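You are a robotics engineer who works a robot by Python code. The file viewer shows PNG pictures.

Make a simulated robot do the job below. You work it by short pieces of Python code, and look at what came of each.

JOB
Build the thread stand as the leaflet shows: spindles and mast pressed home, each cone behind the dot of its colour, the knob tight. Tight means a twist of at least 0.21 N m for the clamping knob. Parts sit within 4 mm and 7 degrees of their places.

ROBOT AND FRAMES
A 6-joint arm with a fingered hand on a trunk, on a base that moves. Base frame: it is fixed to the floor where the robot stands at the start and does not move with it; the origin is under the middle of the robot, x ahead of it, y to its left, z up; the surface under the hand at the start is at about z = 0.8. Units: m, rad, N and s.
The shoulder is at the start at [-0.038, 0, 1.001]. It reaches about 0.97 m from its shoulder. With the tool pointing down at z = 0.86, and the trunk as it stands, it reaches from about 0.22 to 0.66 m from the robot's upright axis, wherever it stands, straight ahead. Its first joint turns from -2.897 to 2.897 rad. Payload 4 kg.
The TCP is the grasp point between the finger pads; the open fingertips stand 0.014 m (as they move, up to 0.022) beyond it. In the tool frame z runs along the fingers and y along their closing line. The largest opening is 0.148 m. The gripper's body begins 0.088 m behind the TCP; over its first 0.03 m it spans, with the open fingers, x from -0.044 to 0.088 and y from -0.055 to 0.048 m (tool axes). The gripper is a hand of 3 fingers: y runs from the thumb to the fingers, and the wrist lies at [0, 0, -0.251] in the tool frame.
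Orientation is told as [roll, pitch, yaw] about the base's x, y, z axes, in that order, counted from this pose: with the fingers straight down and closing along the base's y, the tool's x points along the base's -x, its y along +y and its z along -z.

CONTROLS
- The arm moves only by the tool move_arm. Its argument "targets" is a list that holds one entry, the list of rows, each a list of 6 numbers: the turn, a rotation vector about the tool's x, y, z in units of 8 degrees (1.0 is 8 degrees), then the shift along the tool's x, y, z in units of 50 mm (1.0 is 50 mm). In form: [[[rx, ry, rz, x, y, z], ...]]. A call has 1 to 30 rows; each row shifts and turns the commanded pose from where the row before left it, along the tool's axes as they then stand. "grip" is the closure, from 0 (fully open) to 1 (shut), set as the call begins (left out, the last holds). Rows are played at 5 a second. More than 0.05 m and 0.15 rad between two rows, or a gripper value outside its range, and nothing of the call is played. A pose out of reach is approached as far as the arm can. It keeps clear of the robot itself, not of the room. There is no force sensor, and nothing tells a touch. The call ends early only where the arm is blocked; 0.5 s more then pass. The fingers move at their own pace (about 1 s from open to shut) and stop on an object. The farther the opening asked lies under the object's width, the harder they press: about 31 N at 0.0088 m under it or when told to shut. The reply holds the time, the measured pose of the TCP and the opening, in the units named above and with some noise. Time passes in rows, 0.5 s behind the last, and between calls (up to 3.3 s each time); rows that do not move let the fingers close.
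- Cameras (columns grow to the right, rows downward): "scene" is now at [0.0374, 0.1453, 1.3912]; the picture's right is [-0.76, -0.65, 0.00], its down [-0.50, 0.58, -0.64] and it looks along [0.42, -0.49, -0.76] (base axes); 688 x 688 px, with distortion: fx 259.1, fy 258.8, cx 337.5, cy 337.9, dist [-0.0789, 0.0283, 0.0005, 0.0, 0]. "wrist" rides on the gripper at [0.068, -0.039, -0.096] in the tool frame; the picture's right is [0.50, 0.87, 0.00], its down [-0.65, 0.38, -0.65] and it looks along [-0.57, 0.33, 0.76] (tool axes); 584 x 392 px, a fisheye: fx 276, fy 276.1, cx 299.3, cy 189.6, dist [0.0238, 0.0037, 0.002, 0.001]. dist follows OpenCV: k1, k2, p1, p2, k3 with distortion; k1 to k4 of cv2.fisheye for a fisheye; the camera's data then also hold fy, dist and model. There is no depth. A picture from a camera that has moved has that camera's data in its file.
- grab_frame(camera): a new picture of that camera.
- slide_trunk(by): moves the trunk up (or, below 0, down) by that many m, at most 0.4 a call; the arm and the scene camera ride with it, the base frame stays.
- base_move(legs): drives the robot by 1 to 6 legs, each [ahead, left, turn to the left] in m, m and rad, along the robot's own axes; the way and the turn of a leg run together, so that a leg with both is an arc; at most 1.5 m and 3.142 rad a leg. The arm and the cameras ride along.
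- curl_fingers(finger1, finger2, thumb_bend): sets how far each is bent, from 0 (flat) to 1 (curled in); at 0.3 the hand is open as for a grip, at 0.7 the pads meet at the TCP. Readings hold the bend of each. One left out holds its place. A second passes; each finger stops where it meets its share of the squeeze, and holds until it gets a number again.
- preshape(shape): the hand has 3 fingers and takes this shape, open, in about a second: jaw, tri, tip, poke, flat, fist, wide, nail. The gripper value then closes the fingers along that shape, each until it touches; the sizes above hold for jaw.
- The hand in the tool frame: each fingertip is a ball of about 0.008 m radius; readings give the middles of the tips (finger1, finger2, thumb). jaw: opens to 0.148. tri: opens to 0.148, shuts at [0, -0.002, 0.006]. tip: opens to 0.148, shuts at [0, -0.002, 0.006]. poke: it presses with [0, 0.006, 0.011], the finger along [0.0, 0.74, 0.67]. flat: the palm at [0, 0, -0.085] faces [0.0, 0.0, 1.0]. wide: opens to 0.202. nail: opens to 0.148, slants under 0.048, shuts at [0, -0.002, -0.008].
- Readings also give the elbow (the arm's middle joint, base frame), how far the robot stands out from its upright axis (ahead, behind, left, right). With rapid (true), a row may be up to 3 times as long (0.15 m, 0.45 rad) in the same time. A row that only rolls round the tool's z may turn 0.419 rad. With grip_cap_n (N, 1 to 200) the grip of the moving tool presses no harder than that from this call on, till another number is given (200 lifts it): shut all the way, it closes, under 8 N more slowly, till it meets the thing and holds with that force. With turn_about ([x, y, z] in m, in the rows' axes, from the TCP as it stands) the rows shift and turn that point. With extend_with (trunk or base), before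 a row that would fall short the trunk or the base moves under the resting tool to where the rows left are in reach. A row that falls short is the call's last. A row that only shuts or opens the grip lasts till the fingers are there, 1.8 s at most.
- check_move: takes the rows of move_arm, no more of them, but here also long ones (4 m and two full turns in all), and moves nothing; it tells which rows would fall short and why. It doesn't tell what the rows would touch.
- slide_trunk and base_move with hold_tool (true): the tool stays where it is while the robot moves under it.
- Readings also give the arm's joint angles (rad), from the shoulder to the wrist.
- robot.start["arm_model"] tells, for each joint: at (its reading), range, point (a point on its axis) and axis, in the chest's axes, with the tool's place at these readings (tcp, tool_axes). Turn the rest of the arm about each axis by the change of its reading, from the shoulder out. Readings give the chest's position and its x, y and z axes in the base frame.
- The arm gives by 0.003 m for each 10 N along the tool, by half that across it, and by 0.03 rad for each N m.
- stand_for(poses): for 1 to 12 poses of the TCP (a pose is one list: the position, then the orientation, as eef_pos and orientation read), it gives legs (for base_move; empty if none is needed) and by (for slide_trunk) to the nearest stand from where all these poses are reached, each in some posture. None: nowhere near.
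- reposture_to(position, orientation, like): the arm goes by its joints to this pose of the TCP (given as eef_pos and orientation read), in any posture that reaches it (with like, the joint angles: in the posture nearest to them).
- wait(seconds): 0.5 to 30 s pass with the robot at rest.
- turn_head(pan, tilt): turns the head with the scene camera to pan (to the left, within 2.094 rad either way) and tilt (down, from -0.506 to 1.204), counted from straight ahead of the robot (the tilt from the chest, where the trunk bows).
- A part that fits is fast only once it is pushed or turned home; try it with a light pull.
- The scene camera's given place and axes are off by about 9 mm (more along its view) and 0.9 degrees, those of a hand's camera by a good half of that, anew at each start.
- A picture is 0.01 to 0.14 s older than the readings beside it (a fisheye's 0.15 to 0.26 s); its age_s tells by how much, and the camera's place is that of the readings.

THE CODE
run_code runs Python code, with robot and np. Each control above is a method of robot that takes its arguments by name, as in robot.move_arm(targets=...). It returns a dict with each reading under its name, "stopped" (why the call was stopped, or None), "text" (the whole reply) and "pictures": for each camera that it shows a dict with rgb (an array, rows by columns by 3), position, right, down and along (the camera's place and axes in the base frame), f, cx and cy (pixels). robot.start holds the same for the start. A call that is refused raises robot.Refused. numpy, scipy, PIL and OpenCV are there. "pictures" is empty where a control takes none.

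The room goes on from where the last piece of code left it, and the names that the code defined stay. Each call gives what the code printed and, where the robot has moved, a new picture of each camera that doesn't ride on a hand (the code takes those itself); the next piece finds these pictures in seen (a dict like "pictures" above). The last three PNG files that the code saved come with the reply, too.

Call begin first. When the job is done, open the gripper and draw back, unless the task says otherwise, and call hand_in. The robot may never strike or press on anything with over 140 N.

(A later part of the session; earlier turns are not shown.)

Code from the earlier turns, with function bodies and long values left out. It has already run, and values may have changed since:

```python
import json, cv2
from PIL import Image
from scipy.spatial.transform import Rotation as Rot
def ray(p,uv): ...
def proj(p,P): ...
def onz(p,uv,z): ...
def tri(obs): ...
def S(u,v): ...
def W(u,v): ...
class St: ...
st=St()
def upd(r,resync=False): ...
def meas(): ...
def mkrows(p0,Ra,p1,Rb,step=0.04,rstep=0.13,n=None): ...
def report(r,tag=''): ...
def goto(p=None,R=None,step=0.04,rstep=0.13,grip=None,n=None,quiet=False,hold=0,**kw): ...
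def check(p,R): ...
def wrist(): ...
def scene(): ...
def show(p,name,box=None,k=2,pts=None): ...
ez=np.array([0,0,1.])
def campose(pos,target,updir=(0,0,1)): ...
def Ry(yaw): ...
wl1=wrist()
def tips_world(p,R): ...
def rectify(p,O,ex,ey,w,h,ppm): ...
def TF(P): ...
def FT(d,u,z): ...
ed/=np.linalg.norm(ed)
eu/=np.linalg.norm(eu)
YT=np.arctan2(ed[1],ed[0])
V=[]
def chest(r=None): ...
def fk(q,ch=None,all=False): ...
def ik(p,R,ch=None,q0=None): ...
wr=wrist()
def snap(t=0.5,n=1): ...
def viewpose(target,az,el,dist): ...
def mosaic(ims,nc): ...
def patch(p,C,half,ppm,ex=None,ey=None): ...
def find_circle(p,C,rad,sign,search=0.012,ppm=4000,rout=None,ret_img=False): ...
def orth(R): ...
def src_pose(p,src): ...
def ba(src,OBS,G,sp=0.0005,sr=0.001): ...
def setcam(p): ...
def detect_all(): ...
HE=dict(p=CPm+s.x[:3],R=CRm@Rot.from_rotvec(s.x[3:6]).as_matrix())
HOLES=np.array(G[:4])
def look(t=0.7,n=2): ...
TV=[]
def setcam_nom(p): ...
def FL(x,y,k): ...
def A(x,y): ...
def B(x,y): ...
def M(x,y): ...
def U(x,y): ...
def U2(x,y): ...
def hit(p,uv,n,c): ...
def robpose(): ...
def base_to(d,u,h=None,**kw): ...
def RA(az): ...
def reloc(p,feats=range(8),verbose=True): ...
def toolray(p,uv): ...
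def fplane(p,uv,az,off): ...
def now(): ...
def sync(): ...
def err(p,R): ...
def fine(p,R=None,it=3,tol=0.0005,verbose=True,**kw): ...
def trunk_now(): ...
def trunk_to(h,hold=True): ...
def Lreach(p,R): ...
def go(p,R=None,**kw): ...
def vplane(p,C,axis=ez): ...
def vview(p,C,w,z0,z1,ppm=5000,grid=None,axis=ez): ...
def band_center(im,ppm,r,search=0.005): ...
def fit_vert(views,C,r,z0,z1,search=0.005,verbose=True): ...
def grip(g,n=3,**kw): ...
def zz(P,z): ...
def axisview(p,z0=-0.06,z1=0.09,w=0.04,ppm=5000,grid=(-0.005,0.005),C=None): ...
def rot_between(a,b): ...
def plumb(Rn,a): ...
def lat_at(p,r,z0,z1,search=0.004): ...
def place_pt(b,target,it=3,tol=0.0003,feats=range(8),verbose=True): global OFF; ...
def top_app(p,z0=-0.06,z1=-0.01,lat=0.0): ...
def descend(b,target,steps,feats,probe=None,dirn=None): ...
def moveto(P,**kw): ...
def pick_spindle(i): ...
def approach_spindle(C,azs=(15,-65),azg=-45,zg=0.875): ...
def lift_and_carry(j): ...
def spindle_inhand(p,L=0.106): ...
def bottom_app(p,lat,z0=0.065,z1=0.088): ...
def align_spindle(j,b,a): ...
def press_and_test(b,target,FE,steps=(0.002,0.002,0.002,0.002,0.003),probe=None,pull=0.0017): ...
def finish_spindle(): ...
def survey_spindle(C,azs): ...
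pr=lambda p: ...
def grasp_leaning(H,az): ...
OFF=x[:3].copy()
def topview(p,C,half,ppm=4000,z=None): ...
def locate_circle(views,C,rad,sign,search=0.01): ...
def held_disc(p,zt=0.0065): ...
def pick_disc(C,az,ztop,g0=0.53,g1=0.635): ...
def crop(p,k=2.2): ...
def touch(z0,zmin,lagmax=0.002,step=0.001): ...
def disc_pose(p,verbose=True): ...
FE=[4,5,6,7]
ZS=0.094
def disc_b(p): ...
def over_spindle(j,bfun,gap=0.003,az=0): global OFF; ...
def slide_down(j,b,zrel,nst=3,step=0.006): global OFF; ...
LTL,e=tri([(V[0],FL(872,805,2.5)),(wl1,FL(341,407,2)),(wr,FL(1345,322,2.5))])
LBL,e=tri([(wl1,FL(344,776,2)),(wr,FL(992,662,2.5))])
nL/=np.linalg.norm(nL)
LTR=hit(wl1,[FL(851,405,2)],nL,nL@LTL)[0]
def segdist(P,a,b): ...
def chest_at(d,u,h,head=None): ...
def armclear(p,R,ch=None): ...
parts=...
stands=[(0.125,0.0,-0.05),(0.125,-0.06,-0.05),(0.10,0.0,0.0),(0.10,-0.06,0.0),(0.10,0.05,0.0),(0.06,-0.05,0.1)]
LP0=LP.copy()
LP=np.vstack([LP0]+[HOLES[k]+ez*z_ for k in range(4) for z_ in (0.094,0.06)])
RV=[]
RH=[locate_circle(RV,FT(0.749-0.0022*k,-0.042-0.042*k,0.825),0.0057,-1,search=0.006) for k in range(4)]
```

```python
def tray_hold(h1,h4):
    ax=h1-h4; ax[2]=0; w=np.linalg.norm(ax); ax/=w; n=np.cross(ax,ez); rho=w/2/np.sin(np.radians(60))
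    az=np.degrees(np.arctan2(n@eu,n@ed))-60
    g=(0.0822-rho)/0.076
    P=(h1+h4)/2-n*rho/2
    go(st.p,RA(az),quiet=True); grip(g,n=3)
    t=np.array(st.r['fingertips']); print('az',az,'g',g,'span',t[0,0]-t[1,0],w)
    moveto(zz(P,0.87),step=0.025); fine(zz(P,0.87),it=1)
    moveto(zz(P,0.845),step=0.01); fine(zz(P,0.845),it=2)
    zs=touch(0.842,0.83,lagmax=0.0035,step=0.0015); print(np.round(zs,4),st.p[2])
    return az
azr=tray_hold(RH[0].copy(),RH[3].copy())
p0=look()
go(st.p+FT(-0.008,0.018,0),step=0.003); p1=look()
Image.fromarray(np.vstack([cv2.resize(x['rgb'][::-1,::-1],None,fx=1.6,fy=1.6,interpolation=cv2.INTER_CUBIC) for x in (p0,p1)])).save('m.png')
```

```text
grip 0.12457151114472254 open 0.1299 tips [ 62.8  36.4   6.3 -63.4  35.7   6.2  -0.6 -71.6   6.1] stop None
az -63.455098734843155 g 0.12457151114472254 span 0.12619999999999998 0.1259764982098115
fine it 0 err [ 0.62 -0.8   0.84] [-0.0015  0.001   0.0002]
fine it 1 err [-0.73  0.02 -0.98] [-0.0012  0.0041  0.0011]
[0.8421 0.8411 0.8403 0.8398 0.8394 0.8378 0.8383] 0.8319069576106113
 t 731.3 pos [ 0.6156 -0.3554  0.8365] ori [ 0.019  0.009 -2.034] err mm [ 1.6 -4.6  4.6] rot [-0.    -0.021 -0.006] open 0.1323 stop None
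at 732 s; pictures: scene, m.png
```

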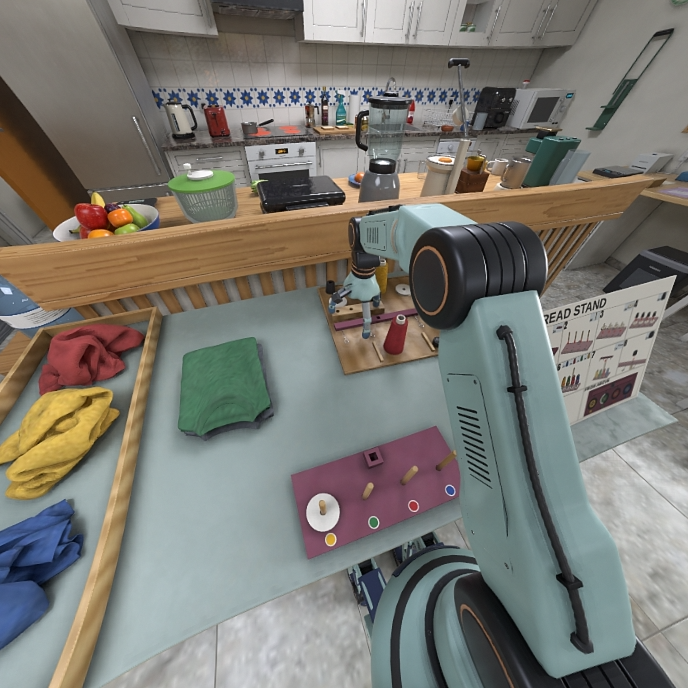

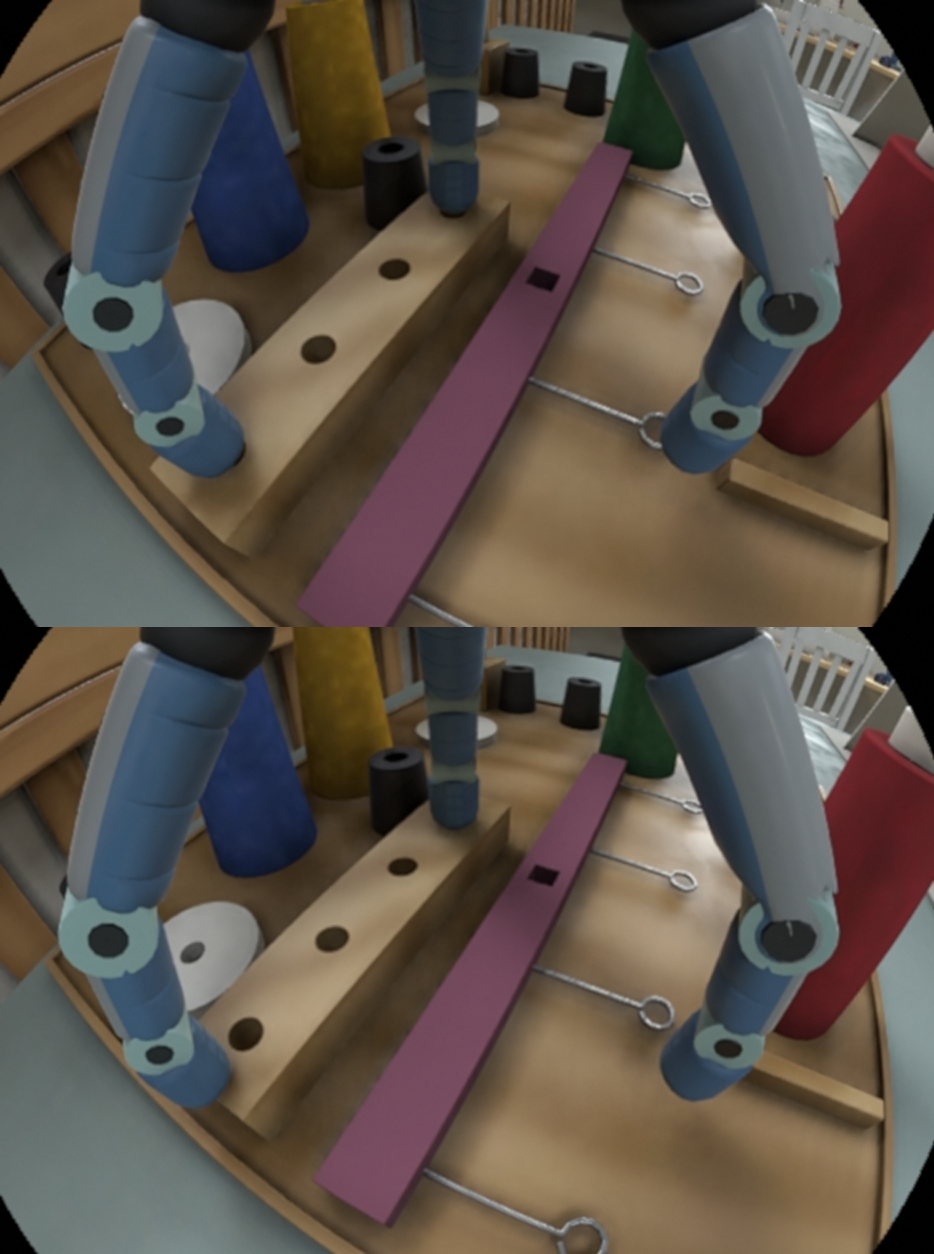

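```python
go(st.p+ez*0.05,step=0.01,quiet=True)
grip(0.5,n=2)
go(FT(0.735,-0.15,0.90),RA(-93.5),quiet=True); p=look()
H=[find_circle(p,zz(RH[k],0.826),0.0057,-1,search=0.008) for k in (1,2,3)]
print([ (TF(h['P']),round(h['score'])) for h in H])
C=H[2]['P']+eu*0.001
grip(0.655,n=3)
moveto(zz(C,0.86),step=0.02); fine(zz(C,0.86),it=2)
moveto(zz(C,0.8285),step=0.008); fine(zz(C,0.8285),it=1); p0=look()
grip(1.0,n=8,grip_cap_n=25); p1=look()
go(st.p+FT(-0.008,0.016,0),step=0.003); p2=look(); print(st.r['opening'],st.r['fingertips'])
Image.fromarray(mosaic([cv2.resize(x['rgb'][::-1,::-1],None,fx=1.4,fy=1.4,interpolation=cv2.INTER_CUBIC) for x in (p,p0,p1,p2)],2)).save('m.png')
```

```text
grip 0.5 open 0.0732 tips [ 37.8  22.3   6.8 -37.6  21.8   5.8  -0.2 -44.8   6.5] stop None
[(array([ 0.7415, -0.077 ,  0.826 ]), 58), (array([ 0.7394, -0.1191,  0.826 ]), 74), (array([ 0.7373, -0.1612,  0.826 ]), 66)]
grip 0.655 open 0.0512 tips [ 29.1  17.    5.4 -27.8  16.4   5.5   0.2 -33.3   5.9] stop None
fine it 1 err [-0.    0.81 -0.26] [0.0025 0.0028 0.0003]
fine it 0 err [-0.15 -0.2  -1.9 ] [0.0039 0.0044 0.0028]
grip 1.0 open 0.0378 tips [ 19.9  13.8   5.1 -18.1  11.6   5.3   0.3 -27.4   4. ] stop None
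 t 748.1 pos [ 0.6169 -0.4187  0.8262] ori [ 0.003  0.004 -2.549] err mm [-0.1 -1.3  0.2] rot [-0.    -0.005  0.004] open 0.0334 stop None
0.0325 [[0.0188, 0.0141, 0.0052], [-0.0119, 0.0077, 0.0023], [-0.0004, -0.0208, 0.0035]]
at 749 s; pictures: scene, m.png
```

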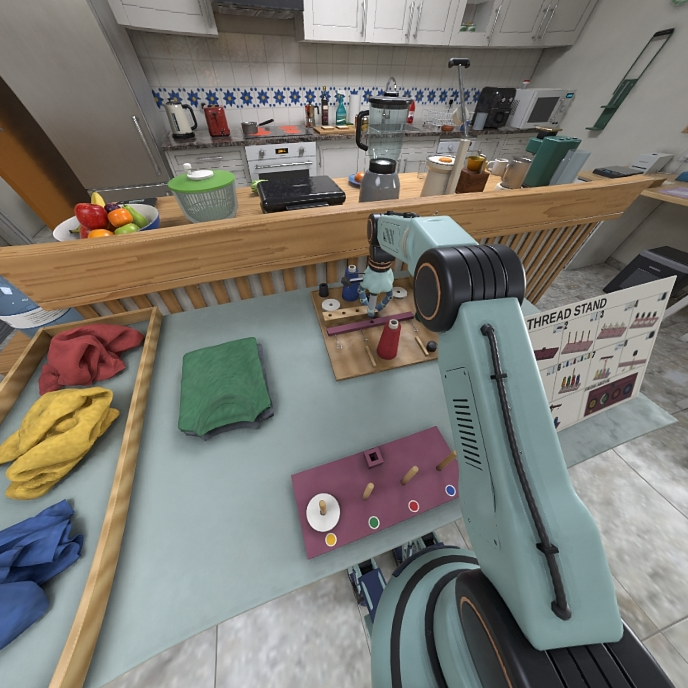

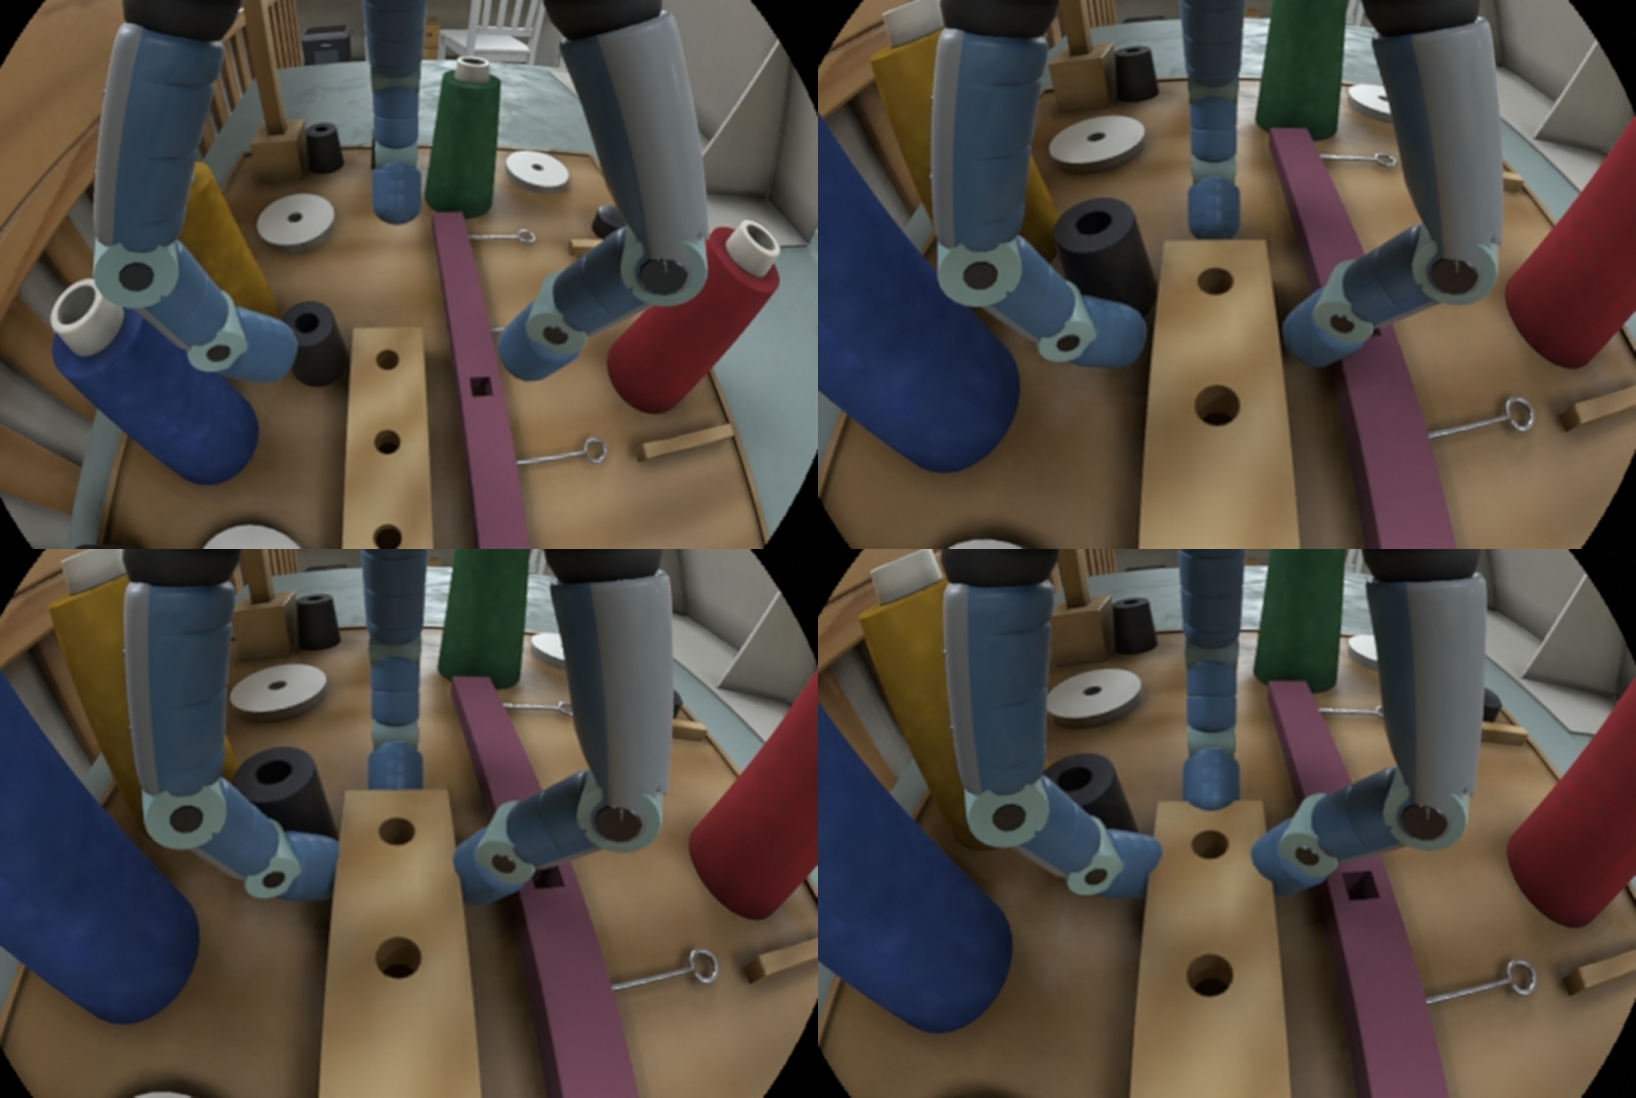

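```python
grip(0.665,n=4,grip_cap_n=10)
moveto(zz(now()[0],0.825),step=0.003)
grip(1.0,n=5,grip_cap_n=10); p0=look()
go(st.p+FT(-0.018,0.045,0),step=0.005); p1=look(); print(st.r['opening'],st.r['fingertips'])
grip(0.665,n=3); p2=look()
Image.fromarray(mosaic([cv2.resize(x['rgb'][::-1,::-1],None,fx=1.4,fy=1.4,interpolation=cv2.INTER_CUBIC) for x in (p0,p1)],2)).save('m.png')
c=p2['fp']; H=[find_circle(p2,zz(c+eu*0.042*k,0.826),0.0057,-1,search=0.008) for k in (0,1)]
print([ (TF(h['P']),round(h['score'])) for h in H],TF(c))
```

```text
grip 0.665 open 0.0493 tips [ 29.   16.6   6.1 -28.5  16.6   5.8   0.8 -32.6   6.2] stop None
grip 1.0 open 0.0375 tips [ 25.   14.8   4.6 -16.4   9.8   4.9   0.3 -25.2   5. ] stop None
 t 756.1 pos [ 0.6178 -0.3703  0.8241] ori [ 0.001  0.002 -2.554] err mm [ 0.  -1.3 -0. ] rot [ 0.    -0.002 -0.001] open 0.032 stop None
0.033 [[0.0223, 0.0131, 0.0054], [-0.0129, 0.0084, 0.0044], [0.0005, -0.0213, 0.0038]]
grip 0.665 open 0.0497 tips [ 27.7  17.9   6.3 -28.   16.5   5.8   0.2 -32.9   6.4] stop None
[(array([ 0.7148, -0.0963,  0.826 ]), 68), (array([ 0.7156, -0.0535,  0.826 ]), 66)] [ 0.7123 -0.0995  0.826 ]
at 759 s; pictures: scene, m.png
```

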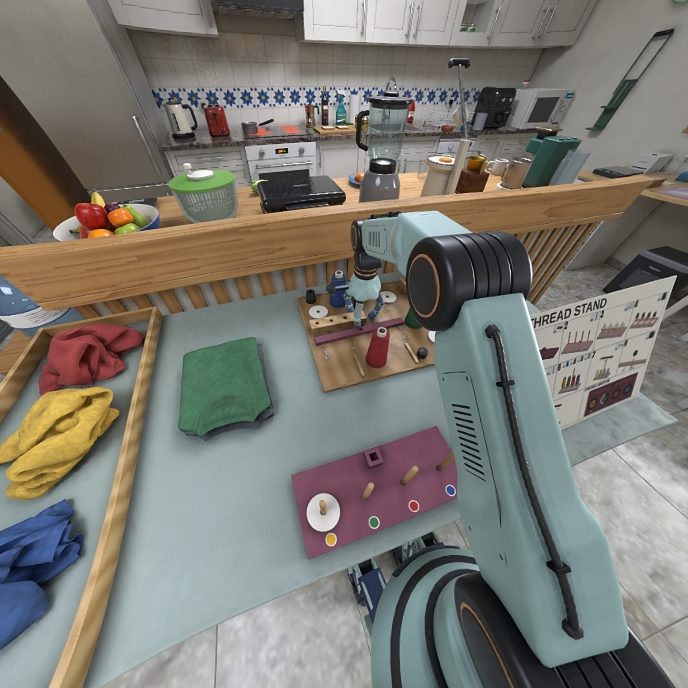

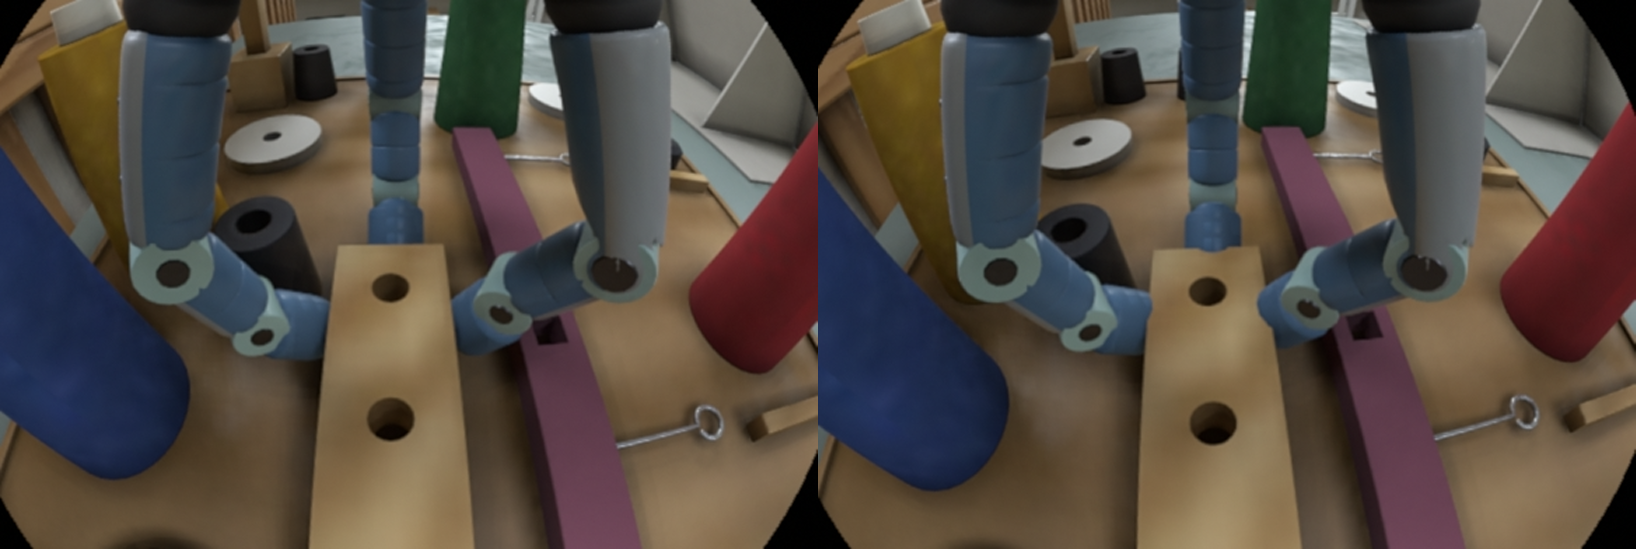

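```python
moveto(zz(H[0]['P'],0.825),step=0.003)
grip(1.0,n=5,grip_cap_n=10)
go(st.p+FT(-0.042,0.046,0),step=0.005); print(st.r['opening'],st.r['fingertips'])
grip(0.655,n=3); go(st.p+ez*0.05,step=0.01,quiet=True); go(st.p+ez*0.10,step=0.02,quiet=True)
grip(0.0,n=1,grip_cap_n=200)
TV2=[]
for d_,u_,z_,az in [(0.62,0.02,1.0,-60),(0.66,-0.02,1.0,0),(0.62,-0.16,1.0,0),(0.52,-0.12,1.0,0)]:
    print(armclear(FT(d_,u_,z_),RA(az)))
    go(FT(d_,u_,z_),RA(az),quiet=True); TV2.append(look())
Image.fromarray(mosaic([cv2.resize(p['rgb'][::-1,::-1],None,fx=1.5,fy=1.5,interpolation=cv2.INTER_CUBIC) for p in TV2],2)).save('m.png')
```

```text
grip 1.0 open 0.0387 tips [ 23.3  13.7   5.3 -18.8  11.6   6.    0.  -27.8   4.7] stop None
 t 764.3 pos [ 0.6033 -0.308   0.8245] ori [ 0.003  0.004 -2.552] err mm [2.8 0.3 1.4] rot [-0.    -0.005  0.001] open 0.0331 stop None
0.0331 [[0.0199, 0.0135, 0.0055], [-0.0152, 0.01, 0.0038], [-0.0002, -0.022, 0.0041]]
grip 0.655 open 0.0523 tips [ 29.1  17.    5.2 -28.9  17.    5.6   0.3 -32.9   5.5] stop None
grip 0.0 open 0.1479 tips [ 71.4  40.6   6.4 -71.4  41.3   6.   -0.3 -82.4   5.4] stop None
('L 0.614 e 0.0000 clear 0.136', array([-0.13,  0.25,  0.  ,  1.33, -0.03,  1.35,  0.13]))
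('L 0.647 e 0.0000 clear 0.129', array([-0.04,  0.37,  0.  ,  1.14, -0.01,  1.42, -1.01]))
('L 0.623 e 0.0000 clear 0.135', array([ 0.24,  0.29,  0.  ,  1.28,  0.05,  1.37, -1.3 ]))
('L 0.530 e 0.0000 clear 0.116', array([ 0.21, -0.01,  0.  ,  1.71,  0.05,  1.23, -1.27]))
at 778 s; pictures: scene, m.png
```

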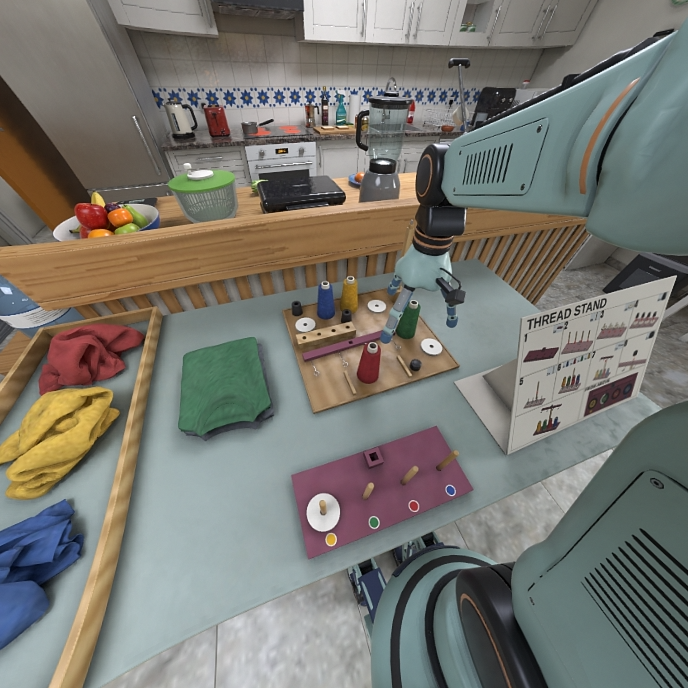

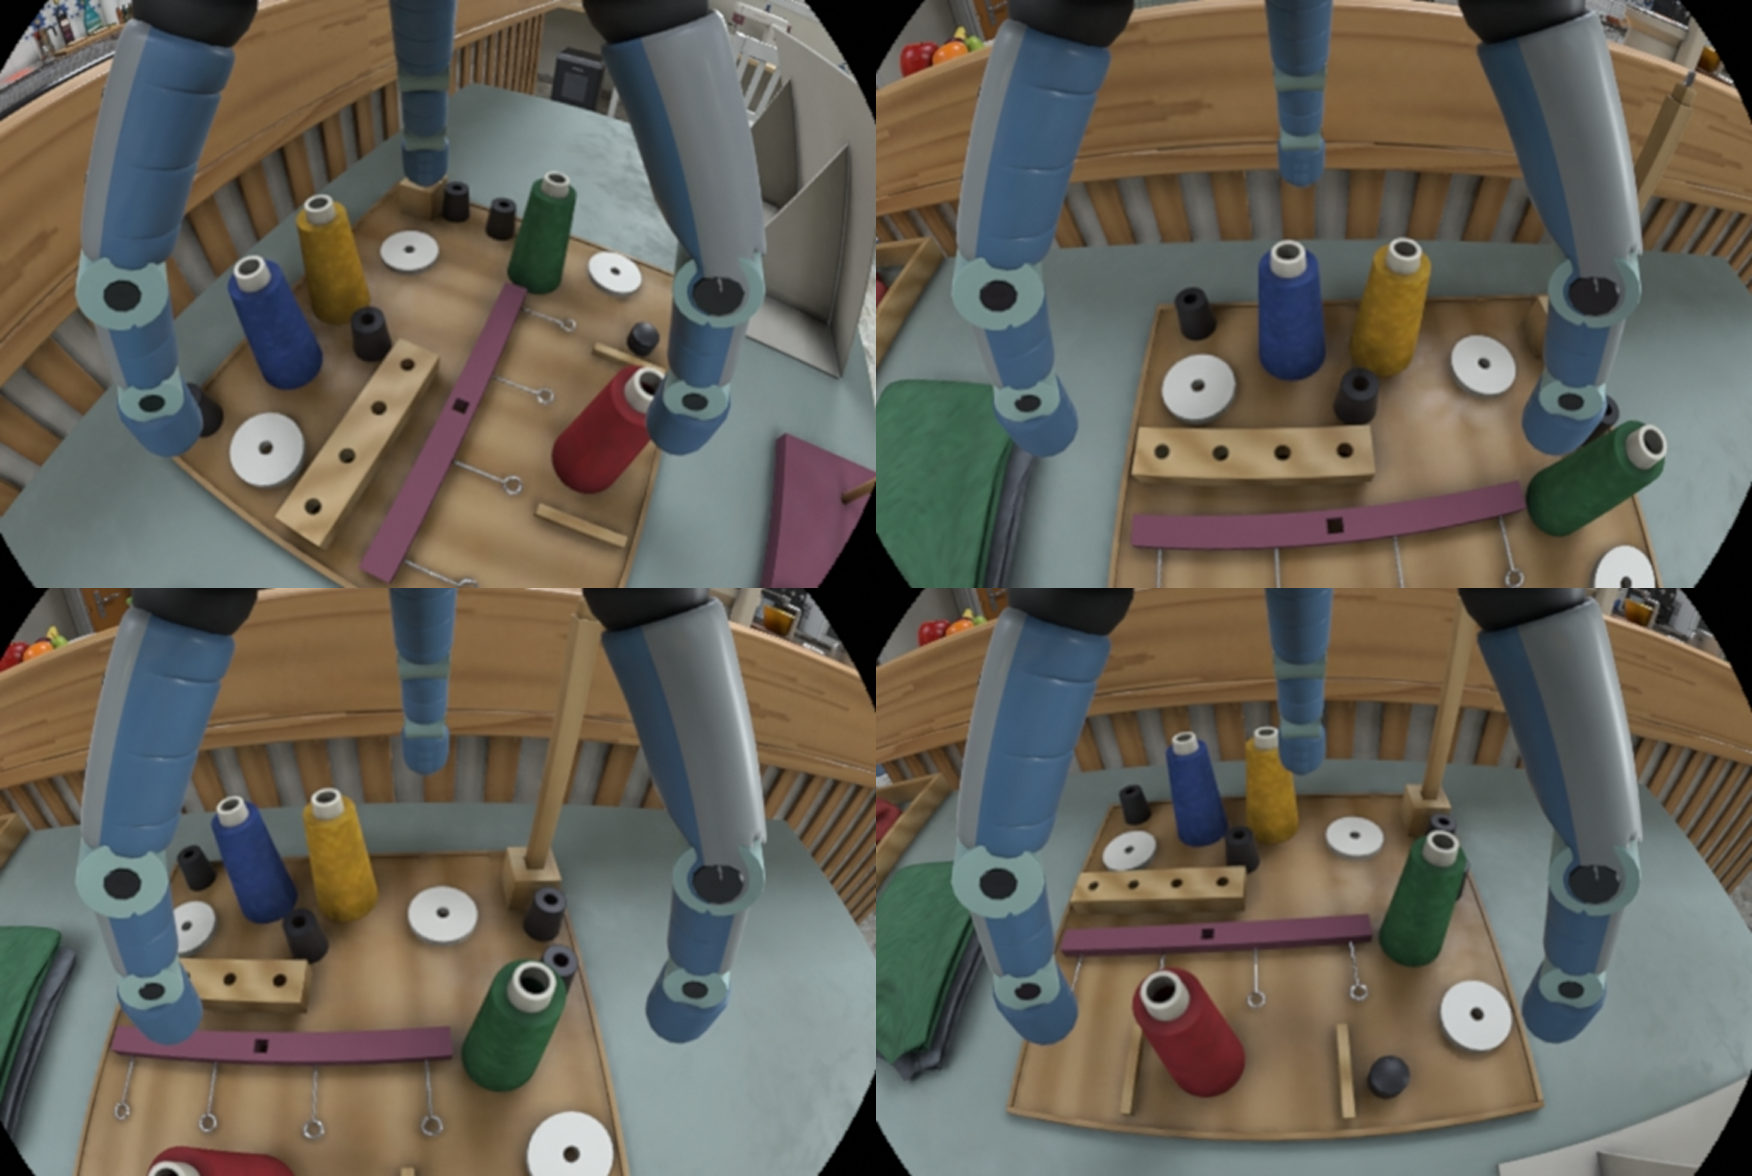

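```python
def M2(x,y):
    i=int(x//876)+2*int(y//588); return (TV2[i],FL(x%876,y%588,1.5))
F2={
'discNR':[M2(615,271),M2(1626,582),M2(571,1154),M2(1477,1014)],
'discFL':[M2(265,447),M2(1198,385),M2(1129,849)],
'discFR':[M2(409,249),M2(1484,363),M2(443,912),M2(1355,835)],
'red':[M2(651,380),M2(1162,988)],
'green':[M2(557,178),M2(1652,440),M2(535,981),M2(1444,842)],
'blue':[M2(249,266),M2(1288,250),M2(230,805),M2(1184,737)],
'yellow':[M2(318,202),M2(1406,248),M2(326,797),M2(1266,732)],
'hFL':[M2(1190,299),M2(189,853),M2(1131,791)],
'hM':[M2(367,319),M2(1359,383),M2(298,919),M2(1240,834)],
'hR1':[M2(457,187),M2(550,899),M2(1444,821)],
'hR2':[M2(503,204),M2(560,960)],
'knob':[M2(645,333),M2(1391,1072)],
'barhole':[M2(461,405),M2(1335,525),M2(261,1046),M2(1207,933)],
'barL':[M2(374,571),M2(1133,529),M2(116,1039),M2(1063,941)],
'barR':[M2(516,288),M2(1521,495),M2(450,1041),M2(1370,924)],
'h1':[M2(313,506),M2(1161,451),M2(1093,886)],
'h4':[M2(407,364),M2(1344,450),M2(281,980),M2(1222,881)],
'mastbase':[M2(536,866),M2(1431,796)],
'mastsh':[M2(584,617),M2(1684,90)],
'blockNL':[M2(511,873),M2(1414,801)],
'blockNR':[M2(561,875),M2(1450,800)],
'blockFL':[M2(502,848),M2(1403,785)],
}
PT={}
for k,o in F2.items():
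    X,e=tri(o); PT[k]=X; print(k,TF(X),np.round(np.abs(e).max(),1))
print('tray corners',TF(onz(TV2[3],[M2(1009,1108)[1],M2(1541,1104)[1]],0.809)))
Image.fromarray(np.hstack([vview(TV2[1],PT['blue'],0.07,0.79,0.93,5000,[-0.025,0.025]),vview(TV2[3],PT['blue'],0.07,0.79,0.93,5000,[-0.025,0.025]),vview(TV2[1],PT['hFL'],0.07,0.79,0.93,5000,[-0.015,0.015]),vview(TV2[0],PT['hR2'],0.07,0.79,0.93,5000,[-0.015,0.015])])).save('m.png')
```

```text
discNR [ 0.5534 -0.2504  0.8147] 1.0
discFL [0.7338 0.0631 0.815 ] 0.2
discFR [ 0.7516 -0.1715  0.8143] 0.3
red [ 0.5246 -0.0506  0.9204] 0.6
green [ 0.6295 -0.2104  0.9184] 1.0
blue [ 0.7719 -0.0101  0.9189] 0.6
yellow [ 0.7749 -0.0858  0.9191] 0.5
hFL [0.7995 0.0739 0.8425] 0.5
hM [ 0.7209 -0.0591  0.8431] 0.8
hR1 [ 0.7411 -0.2566  0.8441] 0.2
hR2 [ 0.6855 -0.2542  0.8431] 0.6
knob [ 0.5105 -0.1761  0.8239] 0.2
barhole [ 0.6266 -0.04    0.8197] 0.5
barL [0.6164 0.0934 0.8179] 1.6
barR [ 0.6366 -0.1737  0.817 ] 0.8
h1 [0.6724 0.0787 0.8273] 0.3
h4 [ 0.6775 -0.0476  0.8263] 1.0
mastbase [ 0.7671 -0.2471  0.8546] 0.2
mastsh [ 0.7783 -0.2476  1.0514] 3.9
blockNL [ 0.7593 -0.2264  0.8539] 0.8
blockNR [ 0.7485 -0.2612  0.8643] 1.1
blockFL [ 0.7954 -0.2237  0.8474] 0.1
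tray corners [[ 0.4652  0.1044  0.809 ]
 [ 0.4779 -0.2902  0.809 ]]
at 778 s; pictures: m.png
```

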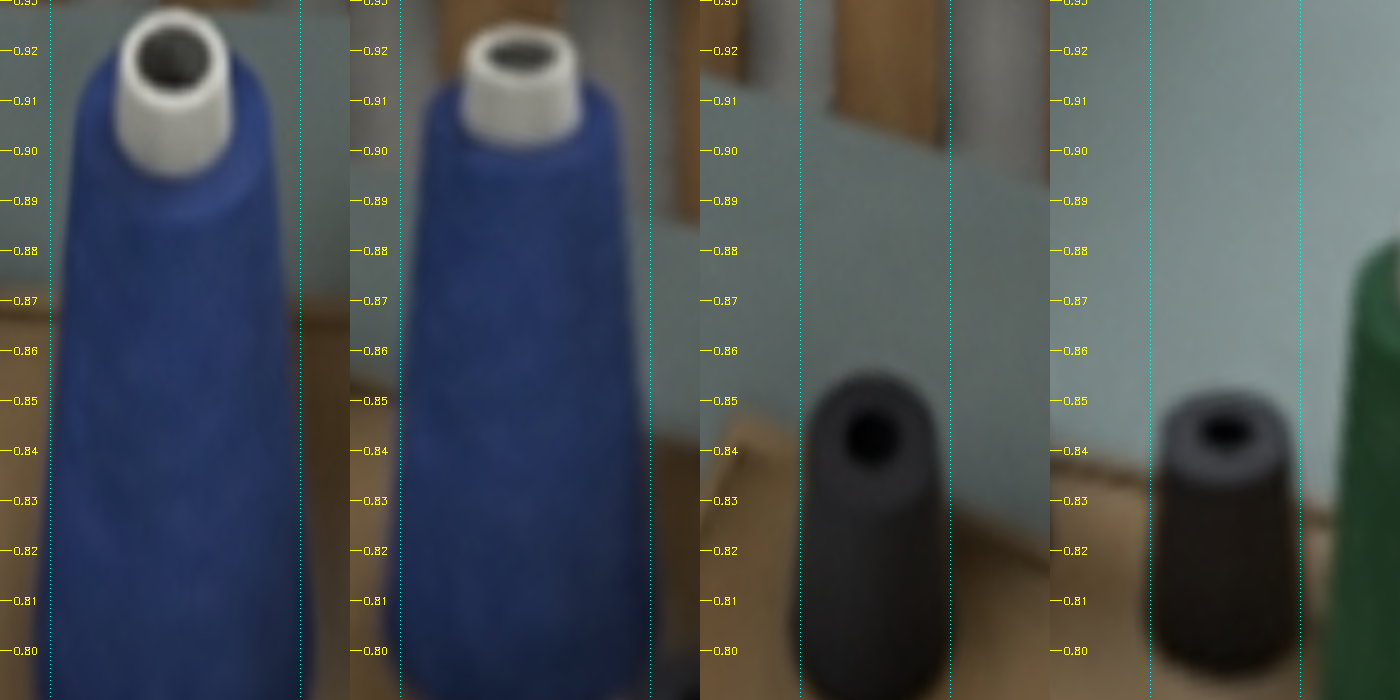

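```python
def cyl(C,r0,r1,z0,z1,n=20):
    out=[]
    for s_ in np.linspace(0,1,max(2,int((z1-z0)/0.005)+1)):
        a=np.linspace(0,2*np.pi,n,endpoint=False); r=r0+(r1-r0)*s_
        out.append(np.c_[C[0]+r*np.cos(a),C[1]+r*np.sin(a),np.full(n,z0+(z1-z0)*s_)])
    return np.vstack(out)
def box(A,B,w,z0,z1):
    A=zz(A,0);B=zz(B,0); ax=(B-A)/np.linalg.norm(B-A); n=np.cross(ez,ax)
    return np.array([A+(B-A)*s_+n*t_+ez*z_ for s_ in np.linspace(0,1,int(np.linalg.norm(B-A)/0.004)+2) for t_ in np.linspace(-w/2,w/2,int(w/0.004)+2) for z_ in np.linspace(z0,z1,int((z1-z0)/0.006)+2)])
def cone_pts(C,z0=0.806): return np.vstack([cyl(C,0.027,0.019,z0,z0+0.1),cyl(C,0.0115,0.0115,z0+0.1,z0+0.113)])
OB={}
for k in ('red','green','blue','yellow'): OB[k]=cone_pts(PT[k])
for k in ('hFL','hM','hR1','hR2'): OB[k]=cyl(PT[k],0.016,0.013,0.806,0.843)
for k in ('discNR','discFL','discFR'): OB[k]=cyl(PT[k],0.029,0.029,0.809,0.814,40)
OB['knob']=cyl(PT['knob'],0.014,0.014,0.806,0.824)
OB['bar']=box(PT['barL'],PT['barR'],0.021,0.806,0.819)
ax_=(PT['h1']-PT['h4'])/0.126; OB['rack']=box(PT['h1']+ax_*0.021,PT['h4']-ax_*0.021,0.037,0.806,0.826)
MAST=FT(0.774,-0.246,0.85); OB['mast']=cyl(MAST,0.011,0.011,0.85,1.07,8); OB['block']=box(MAST-ed*0.019,MAST+ed*0.019,0.038,0.806,0.852)
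OB['leaflet']=LP0
TC=[FT(0.4652,0.1044,0),FT(0.4779,-0.2902,0),FT(0.835,-0.279,0),FT(0.822,0.116,0)]
OB['rim']=np.vstack([box(TC[i],TC[(i+1)%4],0.004,0.806,0.809) for i in range(4)])
def hand_caps(rho):
    rs=[0.006,0.0145,0.0265,0.044,0.082]
    kn=[np.interp(rho,rs,[0.043,0.048,0.055,0.064,0.067]),np.interp(rho,rs,[-0.039,-0.040,-0.042,-0.046,-0.048])]
    dp=[np.interp(rho,rs,[0.025,0.031,0.042,0.057,0.077]),np.interp(rho,rs,[-0.01,-0.011,-0.012,-0.014,-0.017])]
    caps=[]
    for a in np.radians([30,150,-90]):
        e=np.array([np.cos(a),np.sin(a),0]); P=[e*0.04-ez*0.084,e*kn[0]+ez*kn[1],e*dp[0]+ez*dp[1],e*rho+ez*0.006]
        caps+=[(P[0],P[1],0.012),(P[1],P[2],0.011),(P[2],(P[2]+P[3])/2,0.011),((P[2]+P[3])/2,P[3],0.009)]
        caps+=[(e*0.03-ez*0.108,e*0.02-ez*0.13,0.025)]
    caps+=[(-ez*0.125,-ez*0.13,0.042),(-ez*0.13,-ez*0.19,0.037),(-ez*0.225,-ez*0.26,0.063),(HE['p']-ez*0.005,HE['p']-ez*0.015,0.022)]
    return caps
def handclear(p,R,rho,skip=()):
    best=(9,None)
    caps=[(p+R@a,p+R@b,r) for a,b,r in hand_caps(rho)]
    for k,P in OB.items():
        if k in skip: continue
        if np.linalg.norm(P[:,:2]-p[:2],axis=1).min()>0.35: continue
        c=min(segdist(P,a,b)-r for a,b,r in caps)
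        if c<best[0]: best=(round(float(c),4),k)
    return best
def scan(name,z,rho,azs=range(-120,1,10),C=None):
    C=PT[name] if C is None else C
    print(name,[(az,)+handclear(zz(C,z),RA(az),rho,(name,)) for az in azs])
for k in ('discNR','discFL','discFR'): scan(k,0.8205,0.041)
```

```text
discNR [(-120, -0.0035, 'rim'), (-110, -0.0031, 'rim'), (-100, -0.0075, 'green'), (-90, -0.0096, 'green'), (-80, -0.0054, 'green'), (-70, -0.0032, 'rim'), (-60, -0.0034, 'rim'), (-50, -0.0025, 'rim'), (-40, 0.0008, 'rim'), (-30, 0.0058, 'rim'), (-20, 0.0025, 'rim'), (-10, -0.0015, 'rim'), (0, -0.0035, 'rim')]
discFL [(-120, -0.0089, 'hFL'), (-110, -0.0104, 'hFL'), (-100, -0.0087, 'hFL'), (-90, -0.0097, 'rack'), (-80, -0.01, 'rack'), (-70, -0.0091, 'rack'), (-60, -0.0111, 'blue'), (-50, -0.0093, 'rack'), (-40, -0.0099, 'rack'), (-30, -0.0097, 'rack'), (-20, -0.0077, 'rack'), (-10, -0.0024, 'rack'), (0, -0.0089, 'hFL')]
discFR [(-120, -0.0112, 'yellow'), (-110, -0.0198, 'yellow'), (-100, -0.0213, 'yellow'), (-90, -0.0089, 'yellow'), (-80, -0.0097, 'block'), (-70, -0.0095, 'block'), (-60, -0.0066, 'block'), (-50, -0.0057, 'yellow'), (-40, -0.0066, 'yellow'), (-30, -0.0011, 'yellow'), (-20, 0.0039, 'mast'), (-10, 0.0039, 'mast'), (0, 0.0039, 'mast')]
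at 778 s; pictures: none, as the robot has not moved
```

```python
for s_ in [(0.04,0.0,-0.03),(0.04,-0.06,-0.03),(0.05,0.06,-0.03),(0.04,0.0,0.03),(0.11,-0.04,-0.03)]:
    print(s_,[armclear(zz(PT[k],0.8205),RA(-30),chest_at(*s_))[0] for k in ('discNR','discFL','discFR')])
def find_disc(C,az,zv=0.90):
    go(zz(C,max(st.p[2],0.97)),RA(az),quiet=True)
    grip(0.45,n=1)
    go(zz(C,zv),quiet=True); p=look()
    o=find_circle(p,zz(C,0.814),0.029,1,search=0.01); print(TF(o['P']),o['r'],o['rms'])
    Image.fromarray(topview(p,zz(C,0.814),0.08,ppm=4500)).save('t.png')
    return o['P']
go(FT(0.50,-0.10,1.0),RA(-30),quiet=True)
base_to(0.05,0.0)
print(armclear(zz(PT['discNR'],0.8205),RA(-30)),armclear(zz(PT['discNR'],0.98),RA(-30)))
```

```text
(0.04, 0.0, -0.03) ['L 0.611 e 0.0000 clear 0.041', 'L 0.724 e 0.0096 clear 0.042', 'L 0.724 e 0.0306 clear 0.042']
(0.04, -0.06, -0.03) ['L 0.589 e 0.0000 clear 0.037', 'L 0.724 e 0.0144 clear 0.036', 'L 0.724 e 0.0238 clear 0.035']
(0.05, 0.06, -0.03) ['L 0.629 e 0.0000 clear 0.046', 'L 0.724 e 0.0017 clear 0.035', 'L 0.724 e 0.0343 clear 0.035']
(0.04, 0.0, 0.03) ['L 0.606 e 0.0000 clear 0.049', 'L 0.724 e 0.0069 clear 0.079', 'L 0.724 e 0.0280 clear 0.079']
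(0.11, -0.04, -0.03) ['L 0.532 e 0.0000 clear 0.054', 'L 0.675 e 0.0000 clear 0.087', 'L 0.697 e 0.0000 clear 0.076']
base (array([0.0463, 0.0009]), -0.39) stop None t 781.1 tcp [ 0.4398 -0.0552  1.0005]
('L 0.601 e 0.0000 clear 0.044', array([ 0.47,  0.55,  0.  ,  1.4 ,  0.11,  1.02, -1.03])) ('L 0.647 e 0.0000 clear 0.069', array([ 0.49,  0.42,  0.  ,  1.14,  0.1 ,  1.4 , -1.02]))
at 781 s; pictures: scene
```

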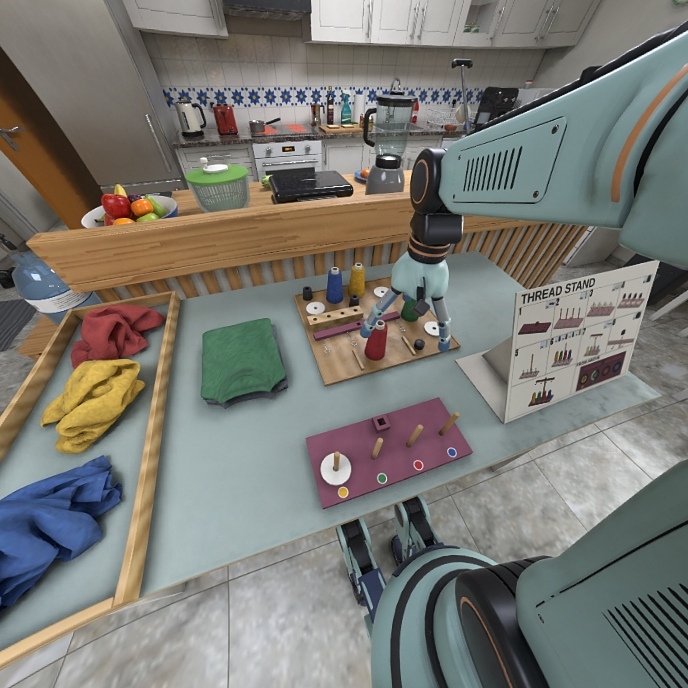

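```python
from scipy.spatial.transform import Slerp
def rho_now():
    t=np.array(st.r['fingertips']); return float(np.hypot(t[:,0],t[:,1]).max())
def pathclear(p,R,skip=(),rho=None):
    p0,Ra=now(); p=np.array(p); n=int(max(np.linalg.norm(p-p0)/0.015,Rot.from_matrix(Ra.T@R).magnitude()/0.15))+2
    sl=Slerp([0,1],Rot.from_matrix([Ra,R])); rho=rho or rho_now()
    return min(handclear(p0+(p-p0)*t,sl(t).as_matrix(),rho,skip) for t in np.linspace(0,1,n))
def sgo(p,R=None,minc=0.008,skip=(),**kw):
    R=st.R if R is None else R
    c=pathclear(p,R,skip)
    if c[0]<minc: raise RuntimeError('clearance %s'%(c,))
    kw.setdefault('quiet',True)
    return go(p,R,**kw)
OB['spindles']=np.vstack([cyl(HOLES[k],0.005,0.005,0.816,0.91,6) for k in range(4)])
def find_disc(name,az,zv=0.90):
    C=PT[name]
    grip(0.52,n=1)
    sgo(zz(C,0.97),RA(az))
    sgo(zz(C,zv),minc=0.004); p=look()
    o=find_circle(p,zz(C,0.814),0.029,1,search=0.01); print(TF(o['P']),o['r'],o['rms'])
    Image.fromarray(topview(p,zz(C,0.814),0.08,ppm=4500)).save('t.png'); PT[name]=o['P']
    return o['P']
sgo(FT(0.55,-0.10,1.0))
C=find_disc('discNR',-30)
```

```text
grip 0.52 open 0.0706 tips [ 37.   21.6   5.9 -36.5  21.2   5.8   0.6 -43.1   5.5] stop None
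[ 0.5545 -0.2505  0.814 ] 0.02910009164253059 8.600013993956283e-05
at 788 s; pictures: scene, t.png
```

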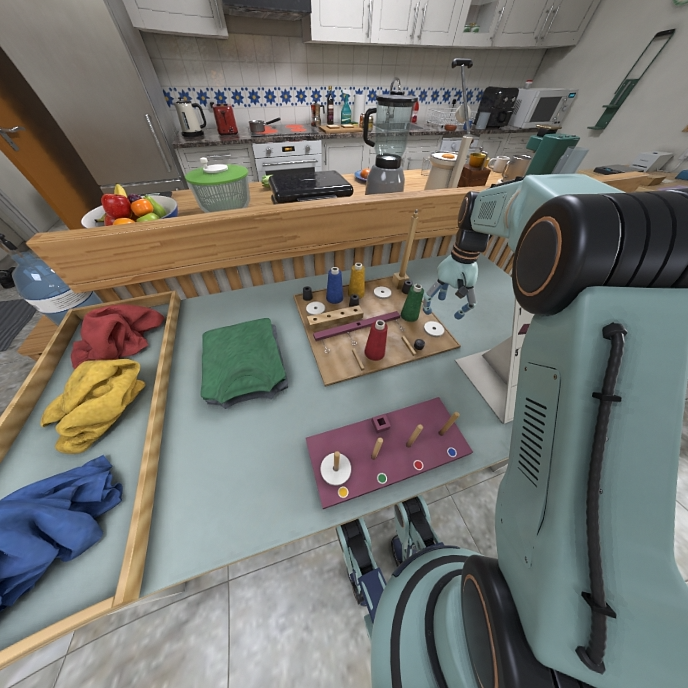

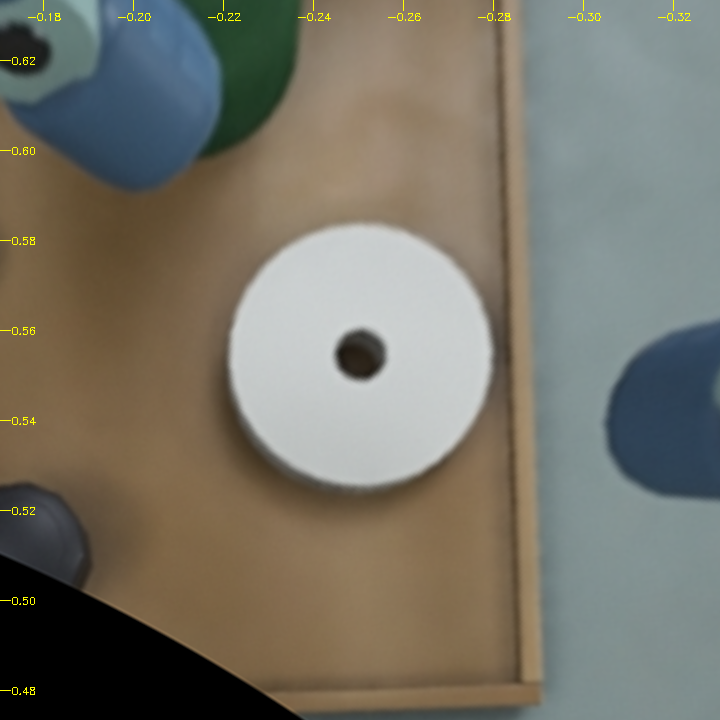

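```python
def grab_disc(C,g0=0.55,cap=3):
    grip(g0,n=2)
    moveto(zz(C,0.84),step=0.015); fine(zz(C,0.84),it=1,verbose=False)
    moveto(zz(C,0.826),step=0.007)
    for it in range(3):
        p=look(); c=disc_pose(p); e=p['fR']@(c-ez*0.0068)
        if it==0: e[2]=e[2]*0.6
        if it>0 and np.linalg.norm(e[:2])<0.001 and abs(e[2])<0.0005: break
        if it<2: goto(st.p+e,quiet=True,step=0.003)
    print('lag',TF(now()[0]-st.p)*1000)
    r=upd(robot.move_arm(targets=[[[0.]*6]*6],grip=1.0,grip_cap_n=cap)); print(r['opening'],r['fingertips'])
    if r['opening']>0.056: r=upd(robot.wait(seconds=0.6)); print(r['opening'],r['fingertips'])
    go(st.p+ez*0.012,step=0.004,quiet=True); p=look(0.5,1); c=disc_pose(p)
    Image.fromarray(crop(p)).save('g.png')
    assert 0.045<st.r['opening']<0.058 and c[2]<0.0095, 'not held'
def put_disc(j):
    global OFF
    T=HOLES[j]+ez*ZS; b=np.array([-0.001,0.0005,0.016]); Rn=RA(0)
    go(T+OFF+ez*0.010-Rn@b,Rn,step=0.02,quiet=True)
    p=look(0.5,1); b=disc_b(p); t0=st.r['t']
    assert b[2]<0.019
    for it in range(3):
        x=reloc(p,FE,verbose=False); assert x is not None; OFF=x[:3].copy()
        e=p['fp']+p['fR']@b-(T+OFF+ez*0.003); print(' e',np.round(TF(e)*1000,2))
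        if np.linalg.norm(e[:2])<0.0006 and abs(e[2])<0.001: break
        goto(st.p-e,quiet=True); p=look(0.5,1)
    ps=[p]
    go(st.p-ez*0.007,step=0.002,quiet=True); p=look(0.5,1); c=disc_pose(p); ps.append(p)
    ok=abs(c[2]-(b[2]-0.008))<0.001
    if ok:
        go(st.p-ez*0.012,step=0.004,quiet=True); ps.append(look(0.5,1))
        ps.append(slide_down(j,b,0.0015,nst=2,step=0.01))
        grip(0.54,n=4,grip_cap_n=200); ps.append(look(0.5,1))
        go(st.p+ez*0.115,step=0.025,quiet=True); ps.append(look(0.5,1))
    Image.fromarray(mosaic([crop(x,1.6) for x in ps],3)).save('m.png')
grab_disc(C); del OB['discNR']; print('t',st.r['t'])
go(zz(st.p,0.965),step=0.03,quiet=True)
go(FT(0.52,-0.11,0.97),RA(0),step=0.04,quiet=True)
go(zz(HOLES[3],0.97),step=0.04,quiet=True); print('t',st.r['t'])
put_disc(3)
```

```text
grip 0.55 open 0.0663 tips [ 34.8  20.4   5.9 -35.4  19.8   5.6   0.1 -40.7   5.6] stop None
zt 12.22 hole [ 0.17 -0.87 12.23] 5.65 rim [ 0.18 -0.91 12.23] 29.0 0.07 uv [298.9806 175.3677]
zt 9.68 hole [0.49 0.96 9.68] 5.64 rim [0.5  0.94 9.68] 29.0 0.08 uv [302.6785 179.6793]
zt 7.52 hole [ 0.12 -0.94  7.52] 5.66 rim [ 0.12 -0.94  7.52] 29.0 0.08 uv [298.8384 181.5158]
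lag [ 1.427  -0.0437  0.472 ]
0.0506 [[0.0307, 0.0168, 0.0057], [-0.0293, 0.017, 0.0059], [0.0001, -0.0321, 0.006]]
zt 8.25 hole [0.13 2.19 8.27] 5.66 rim [0.19 2.15 8.27] 29.0 0.51 uv [304.5615 183.0751]
t 798.0
t 802.9
zt 8.57 hole [0.25 1.93 8.57] 5.73 rim [0.18 2.01 8.57] 29.0 0.52 uv [304.2095 182.2914]
 e [2.04 2.32 4.61]
 e [-0.32 -0.2   0.61]
zt 8.6 hole [-0.07  1.79  8.6 ] 5.65 rim [-0.1  1.8  8.6] 29.0 0.45 uv [303.626  182.5802]
  e [ 0.1 -0.4 77.9] True
  e [ 0.1 -0.8 39.3] True
  end e [0.1 0.4 0.3] lag [1.  0.2 0.6] True
grip 0.54 open 0.0675 tips [ 36.1  21.6   5.9 -35.5  20.7   5.6   0.4 -42.1   6.3] stop None
at 816 s; pictures: scene, g.png, m.png
```

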